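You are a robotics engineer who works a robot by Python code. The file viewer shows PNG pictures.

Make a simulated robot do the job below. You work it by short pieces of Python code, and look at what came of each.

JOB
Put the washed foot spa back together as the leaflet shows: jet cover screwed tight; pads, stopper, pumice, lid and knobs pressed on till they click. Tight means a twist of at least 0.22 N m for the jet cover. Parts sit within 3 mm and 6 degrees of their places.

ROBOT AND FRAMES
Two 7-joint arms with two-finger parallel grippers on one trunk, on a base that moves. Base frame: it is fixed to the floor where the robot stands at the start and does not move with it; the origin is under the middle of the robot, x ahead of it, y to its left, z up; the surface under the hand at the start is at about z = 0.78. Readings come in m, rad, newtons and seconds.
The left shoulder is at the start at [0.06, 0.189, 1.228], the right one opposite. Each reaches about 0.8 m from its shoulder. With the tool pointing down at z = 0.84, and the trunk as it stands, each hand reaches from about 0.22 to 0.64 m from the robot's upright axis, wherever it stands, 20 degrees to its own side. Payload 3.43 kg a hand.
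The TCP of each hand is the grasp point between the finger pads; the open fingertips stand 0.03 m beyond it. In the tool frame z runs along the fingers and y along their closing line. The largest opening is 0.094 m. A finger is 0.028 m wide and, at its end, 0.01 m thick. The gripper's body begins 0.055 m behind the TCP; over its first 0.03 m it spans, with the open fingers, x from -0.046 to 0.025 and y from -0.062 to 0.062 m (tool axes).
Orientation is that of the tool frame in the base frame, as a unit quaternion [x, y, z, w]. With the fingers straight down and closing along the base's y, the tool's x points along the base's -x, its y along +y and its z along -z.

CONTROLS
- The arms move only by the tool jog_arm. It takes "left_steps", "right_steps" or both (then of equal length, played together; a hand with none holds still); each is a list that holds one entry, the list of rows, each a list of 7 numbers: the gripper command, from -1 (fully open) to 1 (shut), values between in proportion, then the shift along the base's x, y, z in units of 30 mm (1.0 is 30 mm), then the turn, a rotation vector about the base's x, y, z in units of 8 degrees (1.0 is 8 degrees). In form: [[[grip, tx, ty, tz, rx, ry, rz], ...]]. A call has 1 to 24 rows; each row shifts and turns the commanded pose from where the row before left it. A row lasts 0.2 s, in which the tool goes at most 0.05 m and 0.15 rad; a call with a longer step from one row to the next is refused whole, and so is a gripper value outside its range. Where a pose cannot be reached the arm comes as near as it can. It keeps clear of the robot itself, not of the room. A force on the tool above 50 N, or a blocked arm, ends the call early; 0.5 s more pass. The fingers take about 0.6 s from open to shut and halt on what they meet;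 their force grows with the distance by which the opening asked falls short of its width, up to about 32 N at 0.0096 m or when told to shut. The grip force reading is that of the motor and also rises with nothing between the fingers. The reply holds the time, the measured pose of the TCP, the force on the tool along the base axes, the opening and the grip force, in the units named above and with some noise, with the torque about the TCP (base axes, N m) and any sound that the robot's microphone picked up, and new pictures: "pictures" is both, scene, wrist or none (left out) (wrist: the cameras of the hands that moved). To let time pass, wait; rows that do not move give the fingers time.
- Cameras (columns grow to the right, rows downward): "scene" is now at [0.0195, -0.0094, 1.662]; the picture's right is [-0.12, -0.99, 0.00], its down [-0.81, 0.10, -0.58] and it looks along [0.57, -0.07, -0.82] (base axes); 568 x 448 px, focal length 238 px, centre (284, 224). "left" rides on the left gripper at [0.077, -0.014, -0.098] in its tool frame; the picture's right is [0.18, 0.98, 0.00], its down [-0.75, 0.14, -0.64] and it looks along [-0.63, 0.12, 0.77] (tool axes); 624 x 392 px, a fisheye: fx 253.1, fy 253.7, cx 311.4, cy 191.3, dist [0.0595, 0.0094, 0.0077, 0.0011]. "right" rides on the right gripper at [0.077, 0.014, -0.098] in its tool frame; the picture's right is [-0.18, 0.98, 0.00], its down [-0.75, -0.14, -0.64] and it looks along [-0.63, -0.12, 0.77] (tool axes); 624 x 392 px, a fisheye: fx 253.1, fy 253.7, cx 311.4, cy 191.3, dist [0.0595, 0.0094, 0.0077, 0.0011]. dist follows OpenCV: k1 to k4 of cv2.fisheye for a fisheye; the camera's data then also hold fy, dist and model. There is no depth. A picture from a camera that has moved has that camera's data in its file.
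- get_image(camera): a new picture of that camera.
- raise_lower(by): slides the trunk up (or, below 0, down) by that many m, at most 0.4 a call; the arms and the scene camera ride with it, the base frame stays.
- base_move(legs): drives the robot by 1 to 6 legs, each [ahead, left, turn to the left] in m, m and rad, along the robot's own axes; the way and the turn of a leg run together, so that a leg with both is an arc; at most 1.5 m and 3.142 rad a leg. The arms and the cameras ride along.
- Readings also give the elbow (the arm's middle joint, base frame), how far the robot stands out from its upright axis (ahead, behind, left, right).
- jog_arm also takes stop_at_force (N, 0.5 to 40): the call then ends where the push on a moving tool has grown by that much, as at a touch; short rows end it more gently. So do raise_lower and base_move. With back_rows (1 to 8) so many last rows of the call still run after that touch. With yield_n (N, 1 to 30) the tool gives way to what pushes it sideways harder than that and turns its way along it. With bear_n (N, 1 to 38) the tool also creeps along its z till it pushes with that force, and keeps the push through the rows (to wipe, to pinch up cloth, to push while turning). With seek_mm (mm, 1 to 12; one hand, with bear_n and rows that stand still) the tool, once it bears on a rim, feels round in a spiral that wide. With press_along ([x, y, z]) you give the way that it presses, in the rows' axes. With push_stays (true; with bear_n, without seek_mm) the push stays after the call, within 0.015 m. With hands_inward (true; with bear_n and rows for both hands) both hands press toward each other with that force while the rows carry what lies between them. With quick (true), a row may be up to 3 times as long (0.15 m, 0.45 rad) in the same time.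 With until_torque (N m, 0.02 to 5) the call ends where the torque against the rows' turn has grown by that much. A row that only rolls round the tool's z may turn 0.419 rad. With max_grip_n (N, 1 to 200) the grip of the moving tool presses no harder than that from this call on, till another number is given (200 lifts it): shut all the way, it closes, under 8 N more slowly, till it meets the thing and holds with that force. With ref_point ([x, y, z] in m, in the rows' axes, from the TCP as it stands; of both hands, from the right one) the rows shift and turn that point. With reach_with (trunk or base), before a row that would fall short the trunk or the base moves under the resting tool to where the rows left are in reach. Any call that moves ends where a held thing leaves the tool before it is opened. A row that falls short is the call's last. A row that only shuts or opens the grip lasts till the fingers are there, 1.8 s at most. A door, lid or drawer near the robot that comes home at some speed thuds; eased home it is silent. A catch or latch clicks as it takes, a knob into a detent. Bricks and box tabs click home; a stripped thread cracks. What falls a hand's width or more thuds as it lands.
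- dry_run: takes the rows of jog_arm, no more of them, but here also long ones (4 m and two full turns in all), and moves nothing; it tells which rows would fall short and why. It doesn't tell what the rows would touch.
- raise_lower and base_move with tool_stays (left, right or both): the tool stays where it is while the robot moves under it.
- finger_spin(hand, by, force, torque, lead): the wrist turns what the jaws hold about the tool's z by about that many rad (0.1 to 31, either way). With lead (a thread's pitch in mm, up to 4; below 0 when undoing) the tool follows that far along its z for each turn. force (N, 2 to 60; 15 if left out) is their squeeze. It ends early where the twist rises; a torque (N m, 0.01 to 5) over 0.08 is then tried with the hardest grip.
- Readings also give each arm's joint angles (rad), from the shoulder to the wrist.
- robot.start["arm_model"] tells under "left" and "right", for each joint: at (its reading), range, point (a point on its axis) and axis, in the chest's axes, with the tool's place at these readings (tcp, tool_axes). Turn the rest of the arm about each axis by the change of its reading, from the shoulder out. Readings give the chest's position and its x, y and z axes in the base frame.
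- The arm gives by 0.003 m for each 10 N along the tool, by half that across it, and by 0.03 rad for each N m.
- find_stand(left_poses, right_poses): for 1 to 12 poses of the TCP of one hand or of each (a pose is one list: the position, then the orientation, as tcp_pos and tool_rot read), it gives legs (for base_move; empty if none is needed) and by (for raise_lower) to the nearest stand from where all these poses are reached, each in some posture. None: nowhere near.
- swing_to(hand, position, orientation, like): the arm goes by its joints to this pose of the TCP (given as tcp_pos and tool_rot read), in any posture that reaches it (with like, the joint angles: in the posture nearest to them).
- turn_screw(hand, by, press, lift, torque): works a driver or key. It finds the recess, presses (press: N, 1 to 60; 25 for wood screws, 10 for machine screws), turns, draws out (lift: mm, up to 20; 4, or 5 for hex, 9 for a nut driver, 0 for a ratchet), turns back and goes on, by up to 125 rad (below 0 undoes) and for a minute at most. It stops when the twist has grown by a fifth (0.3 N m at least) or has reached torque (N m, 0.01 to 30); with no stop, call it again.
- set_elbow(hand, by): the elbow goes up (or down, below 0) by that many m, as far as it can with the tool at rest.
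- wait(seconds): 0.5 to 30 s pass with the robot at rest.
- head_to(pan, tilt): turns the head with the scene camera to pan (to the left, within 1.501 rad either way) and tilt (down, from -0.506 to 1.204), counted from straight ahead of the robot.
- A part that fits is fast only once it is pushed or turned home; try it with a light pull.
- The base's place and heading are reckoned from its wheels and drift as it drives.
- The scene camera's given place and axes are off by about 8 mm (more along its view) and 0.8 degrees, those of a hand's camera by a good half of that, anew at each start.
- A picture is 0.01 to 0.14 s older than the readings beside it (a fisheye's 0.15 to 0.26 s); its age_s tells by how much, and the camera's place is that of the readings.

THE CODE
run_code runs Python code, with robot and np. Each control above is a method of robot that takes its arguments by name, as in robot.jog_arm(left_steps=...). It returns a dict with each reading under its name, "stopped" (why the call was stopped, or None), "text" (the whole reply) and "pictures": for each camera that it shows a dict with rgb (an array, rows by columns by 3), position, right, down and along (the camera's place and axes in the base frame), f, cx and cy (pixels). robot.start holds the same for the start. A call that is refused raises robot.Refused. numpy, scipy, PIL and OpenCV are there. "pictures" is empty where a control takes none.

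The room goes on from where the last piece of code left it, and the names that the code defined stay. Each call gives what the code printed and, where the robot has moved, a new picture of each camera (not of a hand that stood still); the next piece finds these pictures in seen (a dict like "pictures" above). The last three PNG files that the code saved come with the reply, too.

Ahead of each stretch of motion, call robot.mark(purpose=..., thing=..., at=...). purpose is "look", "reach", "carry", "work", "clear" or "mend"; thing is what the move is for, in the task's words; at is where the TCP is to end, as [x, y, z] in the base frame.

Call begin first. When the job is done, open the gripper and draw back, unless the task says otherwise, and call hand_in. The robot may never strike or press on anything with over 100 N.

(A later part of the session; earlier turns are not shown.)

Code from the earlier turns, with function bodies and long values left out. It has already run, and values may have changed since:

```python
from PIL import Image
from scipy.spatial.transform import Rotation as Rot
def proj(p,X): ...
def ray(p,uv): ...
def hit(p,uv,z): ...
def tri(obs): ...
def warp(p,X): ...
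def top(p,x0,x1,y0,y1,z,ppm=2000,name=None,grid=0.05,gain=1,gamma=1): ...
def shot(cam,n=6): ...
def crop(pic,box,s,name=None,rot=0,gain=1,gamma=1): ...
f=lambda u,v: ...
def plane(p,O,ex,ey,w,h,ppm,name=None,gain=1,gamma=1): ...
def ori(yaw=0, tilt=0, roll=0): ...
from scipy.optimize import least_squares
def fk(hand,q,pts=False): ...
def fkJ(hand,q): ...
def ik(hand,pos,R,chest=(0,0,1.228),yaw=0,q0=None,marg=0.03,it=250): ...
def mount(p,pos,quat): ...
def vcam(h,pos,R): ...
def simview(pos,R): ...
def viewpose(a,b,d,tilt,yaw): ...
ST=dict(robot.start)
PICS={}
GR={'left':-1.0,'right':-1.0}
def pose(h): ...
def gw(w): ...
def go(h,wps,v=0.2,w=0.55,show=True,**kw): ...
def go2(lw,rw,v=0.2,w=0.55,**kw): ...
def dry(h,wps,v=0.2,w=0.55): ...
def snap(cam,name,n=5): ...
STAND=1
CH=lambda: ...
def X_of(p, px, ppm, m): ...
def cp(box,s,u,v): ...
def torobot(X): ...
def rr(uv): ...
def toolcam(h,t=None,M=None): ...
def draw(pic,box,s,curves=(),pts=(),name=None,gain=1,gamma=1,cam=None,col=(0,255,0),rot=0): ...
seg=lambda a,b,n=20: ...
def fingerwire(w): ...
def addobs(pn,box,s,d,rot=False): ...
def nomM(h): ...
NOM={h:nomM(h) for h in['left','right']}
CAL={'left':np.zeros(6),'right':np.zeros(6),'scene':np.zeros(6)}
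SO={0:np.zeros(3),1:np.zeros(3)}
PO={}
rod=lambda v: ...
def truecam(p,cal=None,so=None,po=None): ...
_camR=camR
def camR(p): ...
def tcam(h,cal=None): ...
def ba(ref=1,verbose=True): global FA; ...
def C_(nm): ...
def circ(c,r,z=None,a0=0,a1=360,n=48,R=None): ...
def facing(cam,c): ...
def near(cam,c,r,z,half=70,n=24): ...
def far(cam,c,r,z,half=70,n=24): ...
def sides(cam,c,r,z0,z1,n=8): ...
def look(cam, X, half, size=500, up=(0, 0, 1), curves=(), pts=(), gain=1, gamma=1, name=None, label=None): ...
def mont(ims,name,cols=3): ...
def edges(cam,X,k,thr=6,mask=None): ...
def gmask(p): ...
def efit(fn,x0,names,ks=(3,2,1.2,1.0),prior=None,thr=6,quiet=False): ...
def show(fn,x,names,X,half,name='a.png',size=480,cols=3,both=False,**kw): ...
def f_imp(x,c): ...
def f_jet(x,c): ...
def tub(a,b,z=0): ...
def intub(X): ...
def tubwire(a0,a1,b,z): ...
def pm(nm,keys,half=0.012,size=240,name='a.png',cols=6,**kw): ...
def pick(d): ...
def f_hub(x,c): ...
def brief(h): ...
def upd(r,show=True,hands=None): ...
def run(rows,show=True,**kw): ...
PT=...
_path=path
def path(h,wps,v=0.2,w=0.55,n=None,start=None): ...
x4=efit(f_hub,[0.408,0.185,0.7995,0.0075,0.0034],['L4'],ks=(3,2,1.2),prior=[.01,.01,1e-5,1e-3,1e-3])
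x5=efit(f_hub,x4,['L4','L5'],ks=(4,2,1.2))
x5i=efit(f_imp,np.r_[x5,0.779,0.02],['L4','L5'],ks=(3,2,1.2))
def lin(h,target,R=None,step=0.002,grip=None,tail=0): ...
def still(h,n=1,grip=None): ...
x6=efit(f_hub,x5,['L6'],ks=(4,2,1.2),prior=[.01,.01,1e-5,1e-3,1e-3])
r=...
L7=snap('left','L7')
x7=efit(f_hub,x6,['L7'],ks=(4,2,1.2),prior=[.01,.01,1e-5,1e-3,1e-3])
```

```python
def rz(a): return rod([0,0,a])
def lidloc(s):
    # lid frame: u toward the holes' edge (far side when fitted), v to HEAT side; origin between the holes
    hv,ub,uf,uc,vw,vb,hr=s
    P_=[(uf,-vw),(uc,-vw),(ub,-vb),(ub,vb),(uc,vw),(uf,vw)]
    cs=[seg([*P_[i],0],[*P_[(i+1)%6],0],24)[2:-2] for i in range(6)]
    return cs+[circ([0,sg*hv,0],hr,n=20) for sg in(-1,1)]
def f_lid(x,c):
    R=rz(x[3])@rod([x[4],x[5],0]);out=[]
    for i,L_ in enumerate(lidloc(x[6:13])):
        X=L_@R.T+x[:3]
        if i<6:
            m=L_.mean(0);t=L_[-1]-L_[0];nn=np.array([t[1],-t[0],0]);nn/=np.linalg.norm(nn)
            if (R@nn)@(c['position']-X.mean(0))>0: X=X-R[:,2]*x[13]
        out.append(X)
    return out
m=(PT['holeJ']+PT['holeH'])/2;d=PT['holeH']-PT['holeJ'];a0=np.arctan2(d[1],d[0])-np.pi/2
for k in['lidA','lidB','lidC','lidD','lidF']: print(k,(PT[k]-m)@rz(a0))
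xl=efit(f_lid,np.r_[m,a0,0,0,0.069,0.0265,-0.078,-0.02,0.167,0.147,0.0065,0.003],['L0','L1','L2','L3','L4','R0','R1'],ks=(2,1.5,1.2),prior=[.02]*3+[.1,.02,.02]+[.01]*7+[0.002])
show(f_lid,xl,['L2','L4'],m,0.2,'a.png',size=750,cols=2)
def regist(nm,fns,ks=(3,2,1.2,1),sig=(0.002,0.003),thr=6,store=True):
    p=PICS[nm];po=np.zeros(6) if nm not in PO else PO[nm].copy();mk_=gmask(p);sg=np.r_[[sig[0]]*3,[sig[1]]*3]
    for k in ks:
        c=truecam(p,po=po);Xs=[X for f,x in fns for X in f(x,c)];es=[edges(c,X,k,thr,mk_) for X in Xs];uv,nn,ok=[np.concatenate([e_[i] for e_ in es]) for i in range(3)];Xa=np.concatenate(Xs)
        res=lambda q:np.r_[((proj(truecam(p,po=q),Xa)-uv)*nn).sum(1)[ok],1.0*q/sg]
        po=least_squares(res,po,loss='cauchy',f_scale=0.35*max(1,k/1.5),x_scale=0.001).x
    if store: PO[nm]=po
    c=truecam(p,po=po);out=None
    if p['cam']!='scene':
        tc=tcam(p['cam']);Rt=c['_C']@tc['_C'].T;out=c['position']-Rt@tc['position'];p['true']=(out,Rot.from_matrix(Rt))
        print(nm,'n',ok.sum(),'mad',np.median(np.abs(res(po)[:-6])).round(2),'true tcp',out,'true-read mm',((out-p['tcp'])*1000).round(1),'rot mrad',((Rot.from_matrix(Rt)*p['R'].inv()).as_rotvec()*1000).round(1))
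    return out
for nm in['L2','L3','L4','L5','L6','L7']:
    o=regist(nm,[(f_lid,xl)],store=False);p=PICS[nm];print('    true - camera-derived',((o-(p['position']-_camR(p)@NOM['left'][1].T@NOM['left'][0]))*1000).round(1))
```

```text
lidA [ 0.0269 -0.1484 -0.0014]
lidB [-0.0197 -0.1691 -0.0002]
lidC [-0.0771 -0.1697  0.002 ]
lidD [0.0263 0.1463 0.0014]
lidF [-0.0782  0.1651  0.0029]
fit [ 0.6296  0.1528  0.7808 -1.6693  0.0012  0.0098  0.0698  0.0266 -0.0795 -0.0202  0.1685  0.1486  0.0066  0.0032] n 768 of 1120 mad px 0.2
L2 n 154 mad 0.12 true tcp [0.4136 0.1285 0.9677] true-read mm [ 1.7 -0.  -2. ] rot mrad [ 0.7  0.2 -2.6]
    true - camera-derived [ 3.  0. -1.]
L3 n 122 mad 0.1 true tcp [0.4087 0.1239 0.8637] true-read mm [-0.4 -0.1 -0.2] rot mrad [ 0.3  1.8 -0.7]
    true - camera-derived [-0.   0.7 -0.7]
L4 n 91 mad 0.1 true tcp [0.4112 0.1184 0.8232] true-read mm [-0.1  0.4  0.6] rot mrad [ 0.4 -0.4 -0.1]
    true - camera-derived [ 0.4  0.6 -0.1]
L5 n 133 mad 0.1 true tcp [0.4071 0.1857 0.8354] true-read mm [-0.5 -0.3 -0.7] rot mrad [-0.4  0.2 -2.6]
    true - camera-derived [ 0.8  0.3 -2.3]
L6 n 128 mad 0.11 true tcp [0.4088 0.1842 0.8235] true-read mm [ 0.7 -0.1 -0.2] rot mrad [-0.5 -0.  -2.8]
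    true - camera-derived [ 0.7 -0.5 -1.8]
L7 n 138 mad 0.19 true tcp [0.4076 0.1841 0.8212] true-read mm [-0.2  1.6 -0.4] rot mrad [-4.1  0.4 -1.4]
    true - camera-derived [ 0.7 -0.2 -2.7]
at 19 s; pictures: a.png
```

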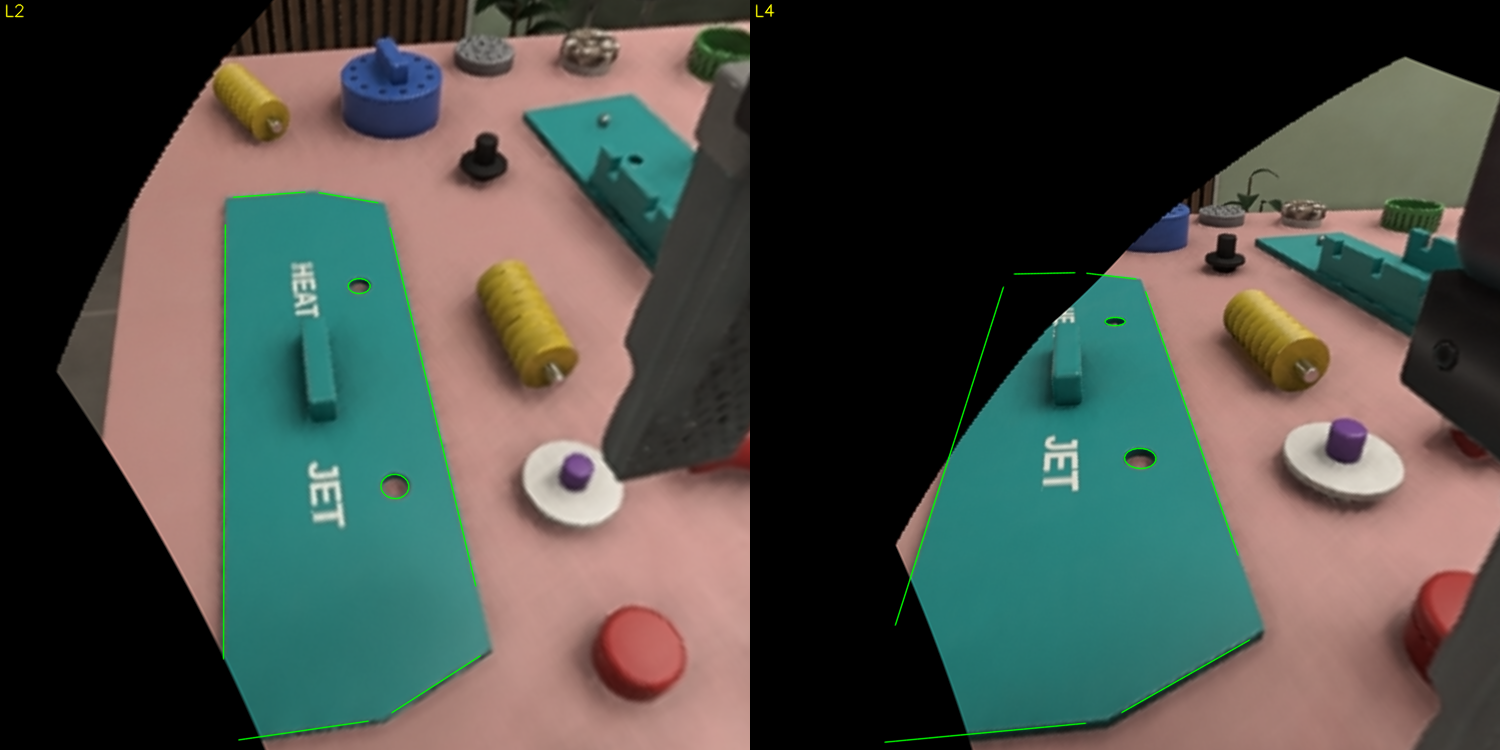

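```python
def truecam(p,cal=None,so=None,po=None):
    cal=CAL[p['cam']] if cal is None else cal;so=SO.get(p['stand'],np.zeros(3)) if so is None else so
    if '_P0' not in p:
        C=_camR(p);pos=np.array(p['position'],float)
        if p['cam']!='scene':
            Rm=p['R'].as_matrix();pos=(pos+p['tcp']+Rm@NOM[p['cam']][0])/2;C=Rot.from_matrix([C,Rm@NOM[p['cam']][1]]).mean().as_matrix()
        p['_P0']=(pos,C)
    pos,C=p['_P0']
    pos=pos+C@cal[:3];C=C@rod(cal[3:])
    if po is not None: pos=pos+po[:3];C=rod(po[3:])@C
    Z=rod([0,0,so[2]]);c=np.array([0.6,-0.2,0]);pos=Z@(pos-c)+c+[so[0],so[1],0];C=Z@C
    q={k:p[k] for k in('f','cx','cy','fy','dist','model','rgb') if k in p};q['position']=pos;q['right'],q['down'],q['along']=C.T;q['_C']=C
    return q
PT=ba()
S=C_('S2');Lc=C_('L2');b=lambda u,v:cp((120,160),6,u,v);l=lambda u,v:cp((260,0),4,u,v)
FARP={}
for k,s_,l_ in[('ring',(710,168),(878,1108)),('cover',(348,220),(1208,760)),('heel1',(476,158),(1140,902)),('pumice',(577,158),(1025,1005)),('yel2',(212,226),(1372,577))]:
    FARP[k],r_=tri([(S,b(*s_)),(Lc,l(*l_))]);print(k,FARP[k],r_)
for k,s_,z in[('heel2',(1200,213),0.785),('pad2a',(798,153),0.784),('pad2b',(1079,128),0.784),('rail2a',(912,122),0.803),('rail2b',(1060,112),0.803),('pinL',(815,207),0.878),('pinR',(1001,192),0.878),('boxL',(709,197),0.872),('boxR',(1102,163),0.872)]:
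    FARP[k]=hit(S,b(*s_),z);print(k,FARP[k],intub(FARP[k]))
for bx_,by_,hz in[(0.33,-0.25,1.228),(0.33,-0.25,1.16),(0.35,-0.25,1.16),(0.35,-0.21,1.16),(0.35,-0.21,1.228)]:
    out=[]
    for k,z in[('ring',0.815),('cover',0.835),('pumice',0.813),('heel1',0.812),('yel2',0.813)]:
        q,er=ik('left',[*FARP[k][:2],z],ori(-4),(bx_,by_,hz),-4.6);out.append((k,round(er*1000,1)))
    q,er=ik('left',[0.638,-0.353,0.838],ori(-90),(bx_,by_,hz),-4.6);print(bx_,by_,hz,out,q.round(2),round(er*1000,1))
```

```text
cost 67.51731011546147 finger half 0.013159821663483806
L0 rms 0.21 [] [-0.3  0.1  0.5 -0.1 -0.4 -0.2]
L1 rms 0.22 [] [-0.1  0.1 -0.2  0.5  0.4  1.4]
L2 rms 0.3 [] [ 0.2 -0.2 -0.1 -1.3 -0.4 -1.2]
L3 rms 0.09 [] [-0.3 -0.1 -0.4  0.6  1.3  0.4]
L4 rms 0.14 [] [ 0.4 -0.   0.1  0.6 -0.5  0.4]
R0 rms 0.21 [] [ 0.2 -0.1 -0.  -0.6 -0.1 -0.1]
R1 rms 0.25 [] [-0.1  0.2  0.1  1.  -0.1  0.1]
S0 rms 0.27 [] [ 0.1 -0.   0.1  0.1 -0.5 -0.2]
S2 rms 0.19 [] [-0.1  0.  -0.  -0.2  0.4  0.1]
fing [-0.2 -0.4 -0.2 -0.3  0.4 -0.4 -0.1  0.5 -0.2 -0.3  0.2  0.2 -0.1  0.5 -0.  -0.5  0.4  0.3 -0.7  0.3  0.5  0.4 -0.5 -0.3]
left [-2.3 -3.9 -0.1] [ 0.09 -0.09 -0.21]
right [-0.2  2.6  7.5] [-0.08  0.08  0.18]
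scene [-0.4 -5.7 -3.3] [0.44 0.58 0.08]
{0: array([-0.0008, -0.0014,  0.0017]), 1: array([0., 0., 0.])}
ring [ 0.9024 -0.2157  0.7868] [array([0. , 0.1]), array([0.1, 0.1])]
cover [0.8931 0.0778 0.7948] [array([0.3, 0.3]), array([0.9, 0.1])]
heel1 [ 0.9565 -0.0209  0.7845] [array([0.1, 0.1]), array([0.3, 0.1])]
pumice [ 0.9344 -0.1062  0.7888] [array([0.1, 0.1]), array([0.3, 0.1])]
yel2 [0.9096 0.1859 0.7948] [array([0.2, 0.1]), array([ 0.6, -0. ])]
heel2 [ 0.7706 -0.6104  0.785 ] [ 0.1516 -0.2467  0.785 ]
pad2a [ 0.9084 -0.2913  0.784 ] [0.2651 0.0818 0.784 ]
pad2b [ 0.8894 -0.5363  0.784 ] [ 0.2645 -0.1639  0.784 ]
rail2a [ 0.9065 -0.3914  0.803 ] [ 0.2706 -0.0181  0.803 ]
rail2b [ 0.8929 -0.5191  0.803 ] [ 0.2667 -0.1464  0.803 ]
pinL [ 0.7546 -0.2929  0.878 ] [0.1118 0.0688 0.878 ]
pinR [ 0.7416 -0.4324  0.878 ] [ 0.1093 -0.0713  0.878 ]
boxL [ 0.7866 -0.2161  0.872 ] [0.1379 0.1477 0.872 ]
boxR [ 0.7614 -0.5168  0.872 ] [ 0.1353 -0.154   0.872 ]
0.33 -0.25 1.228 [('ring', np.float64(0.2)), ('cover', np.float64(0.0)), ('pumice', np.float64(0.1)), ('heel1', np.float64(3.1)), ('yel2', np.float64(9.7))] [-0.81  0.95  0.51  1.51  0.    0.17 -0.69] 0.1
0.33 -0.25 1.16 [('ring', np.float64(0.1)), ('cover', np.float64(0.0)), ('pumice', np.float64(0.0)), ('heel1', np.float64(0.0)), ('yel2', np.float64(3.4))] [-0.81  0.75  0.49  1.65  0.    0.25 -0.69] 0.0
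0.35 -0.25 1.16 [('ring', np.float64(0.0)), ('cover', np.float64(0.1)), ('pumice', np.float64(0.0)), ('heel1', np.float64(0.0)), ('yel2', np.float64(0.0))] [-0.85  0.72  0.51  1.69  0.    0.22 -0.64] 0.0
0.35 -0.21 1.16 [('ring', np.float64(0.1)), ('cover', np.float64(0.0)), ('pumice', np.float64(0.1)), ('heel1', np.float64(0.0)), ('yel2', np.float64(0.0))] [-0.91  0.79  0.45  1.58  0.    0.31 -0.58] 0.1
0.35 -0.21 1.228 [('ring', np.float64(0.1)), ('cover', np.float64(0.1)), ('pumice', np.float64(0.2)), ('heel1', np.float64(0.1)), ('yel2', np.float64(0.1))] [-0.91  0.99  0.48  1.44  0.    0.23 -0.58] 0.0
at 19 s; pictures: none, as the robot has not moved
```

```python
def raw(h): return np.array(ST[h+'_tcp_pos'],float),Rot.from_quat(ST[h+'_tool_rot'])
def O2W(p,R=None,so=None):
    so=SO.get(STAND,np.zeros(3)) if so is None else so;c=np.array([0.6,-0.2,0]);Z=Rot.from_euler('z',so[2])
    q=Z.apply(np.array(p)-c)+c+[so[0],so[1],0];return q if R is None else (q,Z*R)
def W2O(p):
    so=SO.get(STAND,np.zeros(3));c=np.array([0.6,-0.2,0]);return Rot.from_euler('z',-so[2]).apply(np.array(p)-c-[so[0],so[1],0])+c
EST={}
def pose(h): return EST[h] if h in EST else O2W(*raw(h))
def run(rows,show=True,**kw):
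    N=len(next(iter(rows.values())));nc=int(np.ceil(N/24));ed=np.linspace(0,N,nc+1).round().astype(int)
    Z=Rot.from_euler('z',-SO.get(STAND,np.zeros(3))[2])
    for a,b in zip(ed[:-1],ed[1:]):
        pre={h:pose(h) for h in rows}
        r=robot.jog_arm(**{h+'_steps':[[[x[0],*Z.apply(x[1:4]).tolist(),*Z.apply(x[4:7]).tolist()] for x in rw[a:b]]] for h,rw in rows.items()},**kw)
        upd(r,show and (b==N or bool(r['stopped'])),list(rows))
        for h,rw in rows.items():
            GR[h]=rw[b-1][0];EST.pop(h,None);p,R=pose(h);d=np.sum([x[1:4] for x in rw[a:b]],0)*0.03
            if not r['stopped'] and not any(k in kw for k in('bear_n','yield_n','ref_point')) and np.linalg.norm(pre[h][0]+d-p)<0.004:
                wgt=0.6 if np.linalg.norm(d)<0.03 else 0.3;EST[h]=(wgt*(pre[h][0]+d)+(1-wgt)*p,R)
        if r['stopped']: print('STOPPED',r['stopped']);break
    return r
def snap(cam,name,n=5):
    p=shot(cam,n);p.pop('last');p['cam']=cam;p['stand']=STAND
    if cam!='scene': p['tcp'],p['R']=raw(cam);p['width']=ST[cam+'_gripper_width']
    p['base']=list(ST['robot x, y, heading']);p['chest']=list(ST['chest position']);p['head']=list(ST['head pan, tilt'])
    PICS[name]=p;PO.pop(name,None)
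    if cam!='scene': EST[cam]=tcp_of(name)
    return p
def tcp_of(nm):
    p=PICS[nm];c=C_(nm);tc=tcam(p['cam']);Rt=c['_C']@tc['_C'].T;return c['position']-Rt@tc['position'],Rot.from_matrix(Rt)
def mark(purpose,thing,at): robot.mark(purpose=purpose,thing=thing,at=[round(float(v),4) for v in W2O(at)])
def drive(x,y,head=None,**kw):
    global STAND
    bx,by,bh=ST['robot x, y, heading'];d=Rot.from_euler('z',-bh).apply(W2O([x,y,0])-[bx,by,0])
    r=robot.base_move(legs=[[float(d[0]),float(d[1]),0.0 if head is None else float(head-bh)]],**kw);upd(r);print(ST['robot x, y, heading'],ST['chest position'],r['stopped'])
    old=SO.get(STAND,np.zeros(3)).copy();STAND+=1;SO[STAND]=old;EST.clear();return r
JET=np.array([0.6385,-0.3535,0.7955])
mark('carry','impeller',[0.6385,-0.3535,0.838])
dv=np.array([0.345+0.0093,-0.23+0.2516,0])
wp=[((0.408,0.183,0.87),ori(-90),None,0.1),((0.38,0.08,0.96),),(np.array([JET[0],JET[1]+0.01,0.96])-dv,)]
dry('left',wp)
r=go('left',wp,v=0.22,max_grip_n=12)
```

```text
every row is in reach
time_s: 23.9 | left_tcp_pos: [0.284, -0.3653, 0.9604] | left_tool_rot: [0.705, 0.709, -0.002, 0.001] | left_force: [0.0, 0.5, 0.1] | left_wrist_torque: [0.0, 0.01, 0.01] | left_gripper_width: 0.0154 | left_finger_force: 9.2 | left_joint angles: [-0.855, 0.586, 0.469, 1.735, 0.01, 0.349, -0.637]
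at 24 s; pictures: scene, left
```

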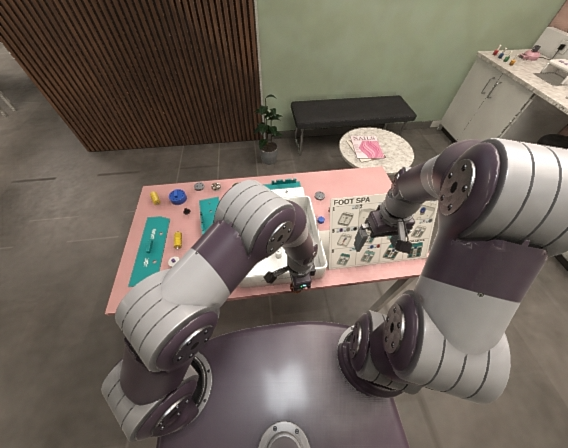

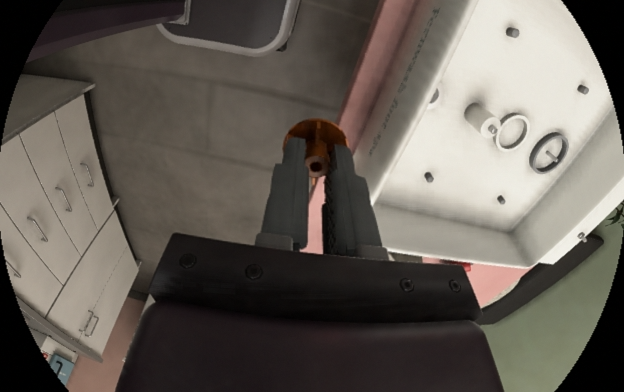

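```python
L8=snap('left','L8')
r=drive(0.345,-0.23)
L9=snap('left','L9',8);R9=snap('right','R9');S9=snap('scene','S9')
```

```text
time_s: 26.9 | left_tcp_pos: [0.6498, -0.3439, 0.9596] | left_tool_rot: [0.706, 0.708, -0.001, 0.0] | left_force: [-0.5, 0.0, 0.3] | left_wrist_torque: [0.01, 0.0, -0.03] | left_gripper_width: 0.0154 | left_finger_force: 10.1 | left_joint angles: [-0.853, 0.588, 0.468, 1.733, 0.009, 0.351, -0.637] | right_tcp_pos: [0.6528, -0.5594, 1.1314] | right_tool_rot: [0.041, 0.999, 0.0, 0.002] | right_force: [-0.8, -0.3, -0.2] | right_wrist_torque: [-0.02, -0.01, -0.01] | right_gripper_width: 0.0941 | right_finger_force: 0.0 | right_joint angles: [0.415, -0.099, 0.522, 1.993, 0.0, 0.719, -0.417]
[0.3543, -0.2262, -0.086] [0.3573, -0.2287, 1.2279] None
at 27 s; pictures: scene, right, left
```

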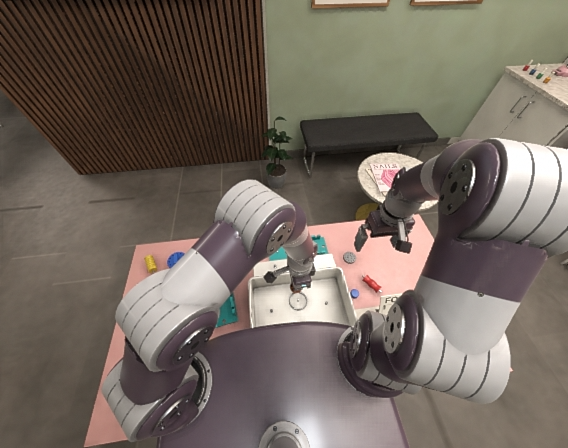

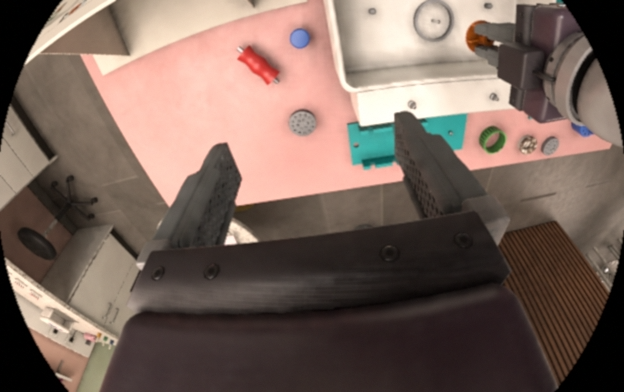

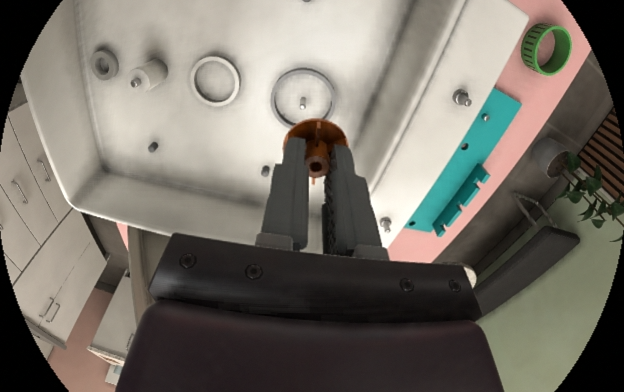

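```python
ims=[]
for nm in['L8','L9']:
    for X,hf in[(PT['jet'],0.05),(PT['seat'],0.045),(PT['postpin']-[0,0,0.015],0.04),(PT['drain'],0.035)]:
        ims.append(look(C_(nm),X,hf,380,pts=[X],gamma=1.3))
for nm,X in[('L9',FARP['pinL']),('L9',FARP['pinR']),('L8',FARP['pinR']),('L9',PT['pegFR'])]: ims.append(look(C_(nm),X,0.025,380,pts=[X],gamma=1.3))
mont(ims,'a.png',4)
a=crop(L7,(275,105,360,195),7,gain=1.8);b_=crop(L9,(275,105,360,195),7,gain=1.8);Image.fromarray(np.hstack([a,b_])).save('b.png')
mont([look(C_('R9'),tcp_of('L9')[0]-[0,0,0.035],0.04,600,gain=1.3),look(C_('L9'),FARP['ring'],0.04,600,pts=[FARP['ring']])],'c.png',2)
```

```text
at 27 s; pictures: a.png, b.png, c.png
```

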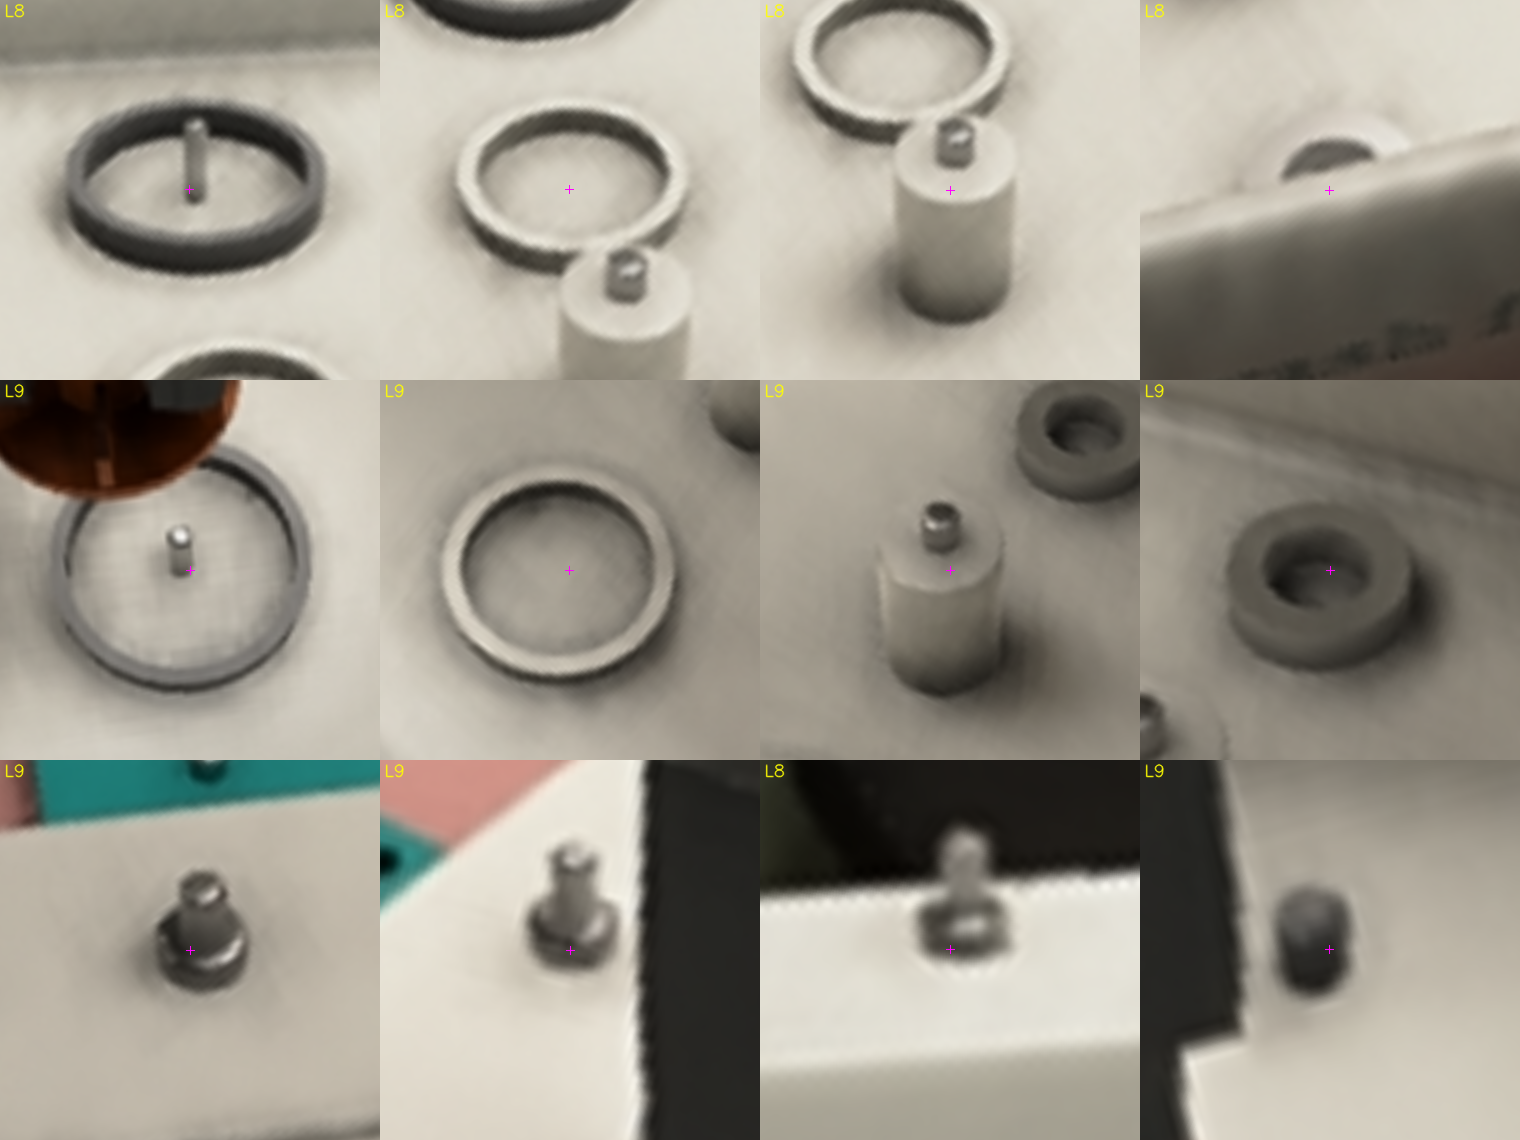

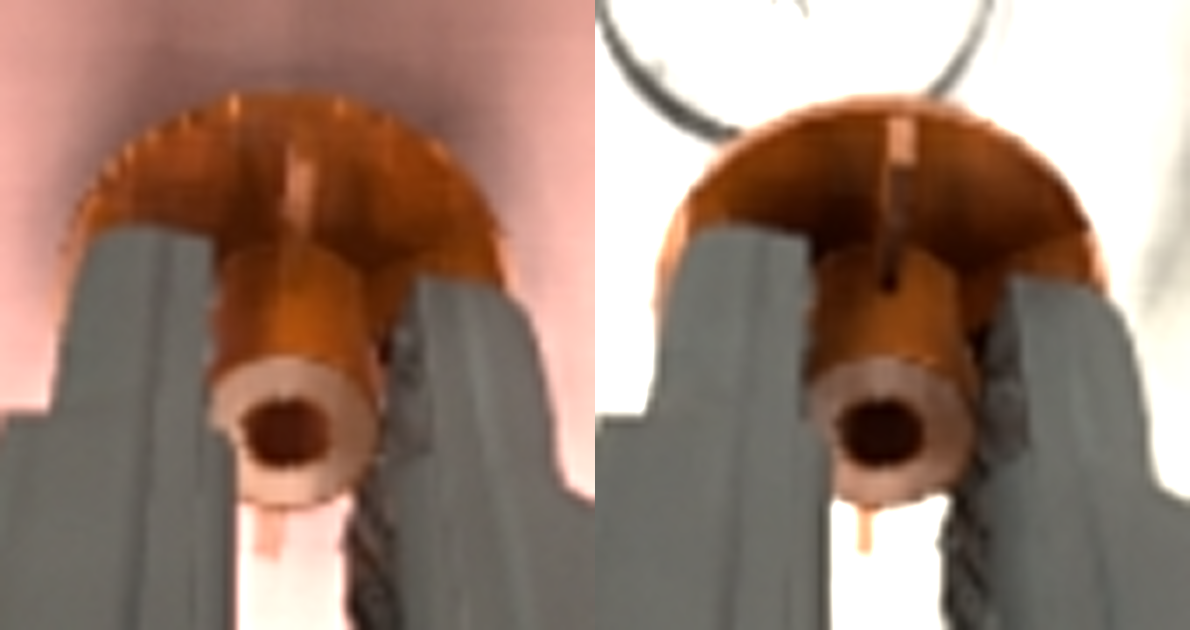

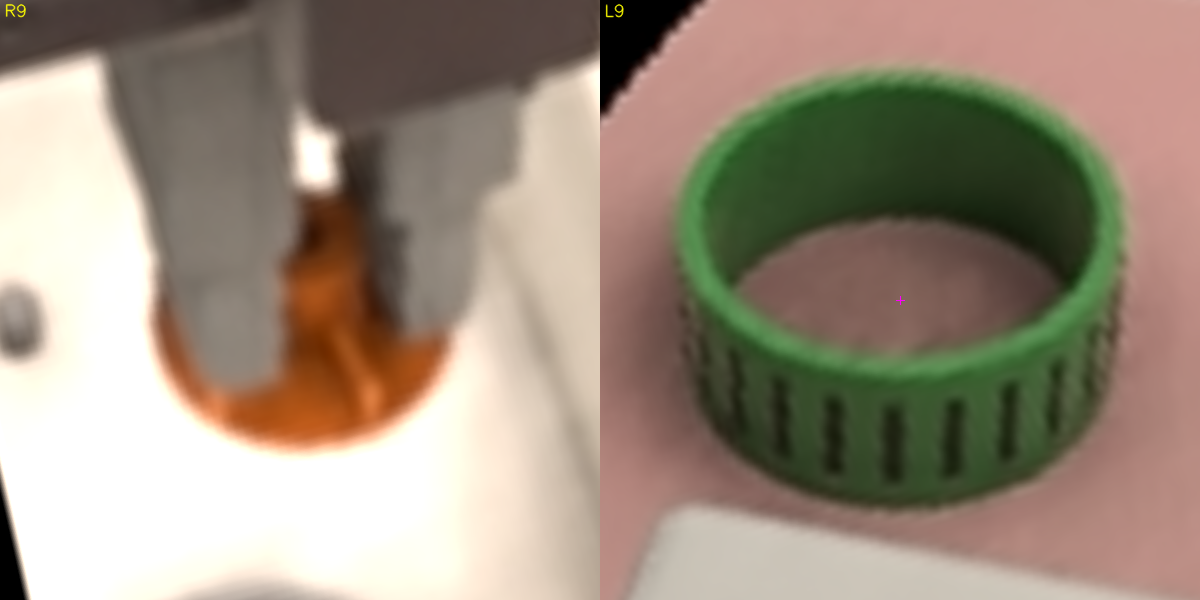

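```python
TB=dict(x=0.6385,y=-0.3535,yaw=np.radians(-4.3),zf=0.7935,jro=0.034,jri=0.030,jh=0.009,sa=-0.0952,sro=0.0275,sri=0.023,sh=0.006,pa=-0.1636,pr=0.0125,ph=0.037,ppr=0.004,pph=0.045,da=-0.2338,dro=0.017,dri=0.0095,dh=0.010,shr=0.0028,shh=0.025,ga=-0.0226,gb=-0.1741,gy=0.1,gr=0.0046,gh=0.012,ka=0.110,ky=0.07,kz=0.875,kr=0.006,kh=0.004,kpr=0.003,kph=0.014,rx=0.,ry=0.)
def tubR(T): return rz(T['yaw'])@rod([T['rx'],T['ry'],0])
def tubW(T,L_): return np.asarray(L_,float)@tubR(T).T+[T['x'],T['y'],T['zf']]
def cylsil(lc,c,r,z0,z1,n=12): return [near(lc,c,r,z0,75,n),far(lc,c,r,z1,75,n)]+sides(lc,c,r,z0+0.15*(z1-z0),z1-0.15*(z1-z0),5)
def tubcurves(T,cam,which):
    R=tubR(T);O=np.array([T['x'],T['y'],T['zf']]);lc={'position':(cam['position']-O)@R};out=[]
    for w in which:
        if w=='jet': out+=[near(lc,(0,0),T['jro'],0,70),far(lc,(0,0),T['jro'],T['jh'],85),near(lc,(0,0),T['jri'],T['jh'],70),far(lc,(0,0),T['jri'],0,55)]
        if w=='seat': c=(T['sa'],0);out+=[near(lc,c,T['sro'],T['sh'],60),near(lc,c,T['sro'],0,50),far(lc,c,T['sri'],T['sh'],60),far(lc,c,T['sri'],0,45)]
        if w=='seatT': c=(T['sa'],0);out+=[circ(c,T['sro'],T['sh']),circ(c,T['sri'],T['sh'])]
        if w=='post': c=(T['pa'],0);out+=[near(lc,c,T['pr'],0,70,14)]+sides(lc,c,T['pr'],0.004,0.02,6)+cylsil(lc,c,T['ppr'],T['ph'],T['pph'],8)
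        if w=='drain': c=(T['da'],0);out+=[circ(c,T['dri'],T['dh'],n=30),near(lc,c,T['dro'],0,70),far(lc,c,T['dro'],T['dh'],70)]
        if w=='shaft': out+=cylsil(lc,(0,0),T['shr'],0,T['shh'],8)
        if w[:3]=='peg': out+=cylsil(lc,(T['ga'] if w[3]=='F' else T['gb'],T['gy']*(1 if w[4]=='L' else -1)),T['gr'],0,T['gh'],10)
        if w[:3]=='pin': c=(T['ka'],T['ky']*(1 if w[3]=='L' else -1));z=T['kz']-T['zf'];out+=[near(lc,c,T['kr'],z,80,14),far(lc,c,T['kpr'],z+T['kph'],80,10)]
    return [X@R.T+O for X in out]
VIS={'L0':['jet','seat','post','pegFR','pegNR','shaft','pinL','pinR'],'L1':['seat','post','pegFR','pegNR','pegNL'],'R1':['jet','pegFR','pegNR'],'R0':['jet','pegFL','pegNL','pegNR'],
'L8':['jet','seat','post','shaft','pegFR','pegNR','pegNL','pegFL','pinR'],'L9':['jet','seatT','post','shaft','drain','pegFR','pegNR','pinL','pinR'],'R9':['jet','pegFR','pinL','pinR']}
# coarse start for the new stand
OB9={'pegFR':(1312-1140,940-760)}
look(C_('L9'),PT['pegFR'],0.025,380);X1=hit(look.vc,[172,180],0.7995);look(C_('L9'),PT['drain'],0.035,380);X2=hit(look.vc,[178,186],0.8035);print(X1-PT['pegFR'],X2-PT['drain'])
SO[2]=np.r_[-(X1-PT['pegFR'])[:2],0]
def ftub(which): return (lambda T,c:tubcurves(T,c,which))
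for nm in['L8','L9']: regist(nm,[(ftub(VIS[nm]),TB)],ks=(3,2,1.5))
def tubshow(nm,T=None,which=None,name='a.png',s=2.4,**kw): return draw(PICS[nm],(0,0,624,300),s,tubcurves(T or TB,C_(nm),which or VIS[nm]),cam=C_(nm),name=name,**kw)
tubshow('L9',name='a.png');tubshow('L8',name='b.png');tubshow('R9',name='c.png')
```

```text
[ 0.0021 -0.0013  0.0008] [ 0.0013 -0.0018  0.0017]
L8 n 378 mad 0.3 true tcp [ 0.2879 -0.3648  0.961 ] true-read mm [3.9 0.5 0.6] rot mrad [-0.1  9.1  4.5]
L9 n 363 mad 0.28 true tcp [ 0.6487 -0.3414  0.9593] true-read mm [-1.1  2.5 -0.3] rot mrad [-4.   0.1  4.6]
at 27 s; pictures: a.png, b.png, c.png
```

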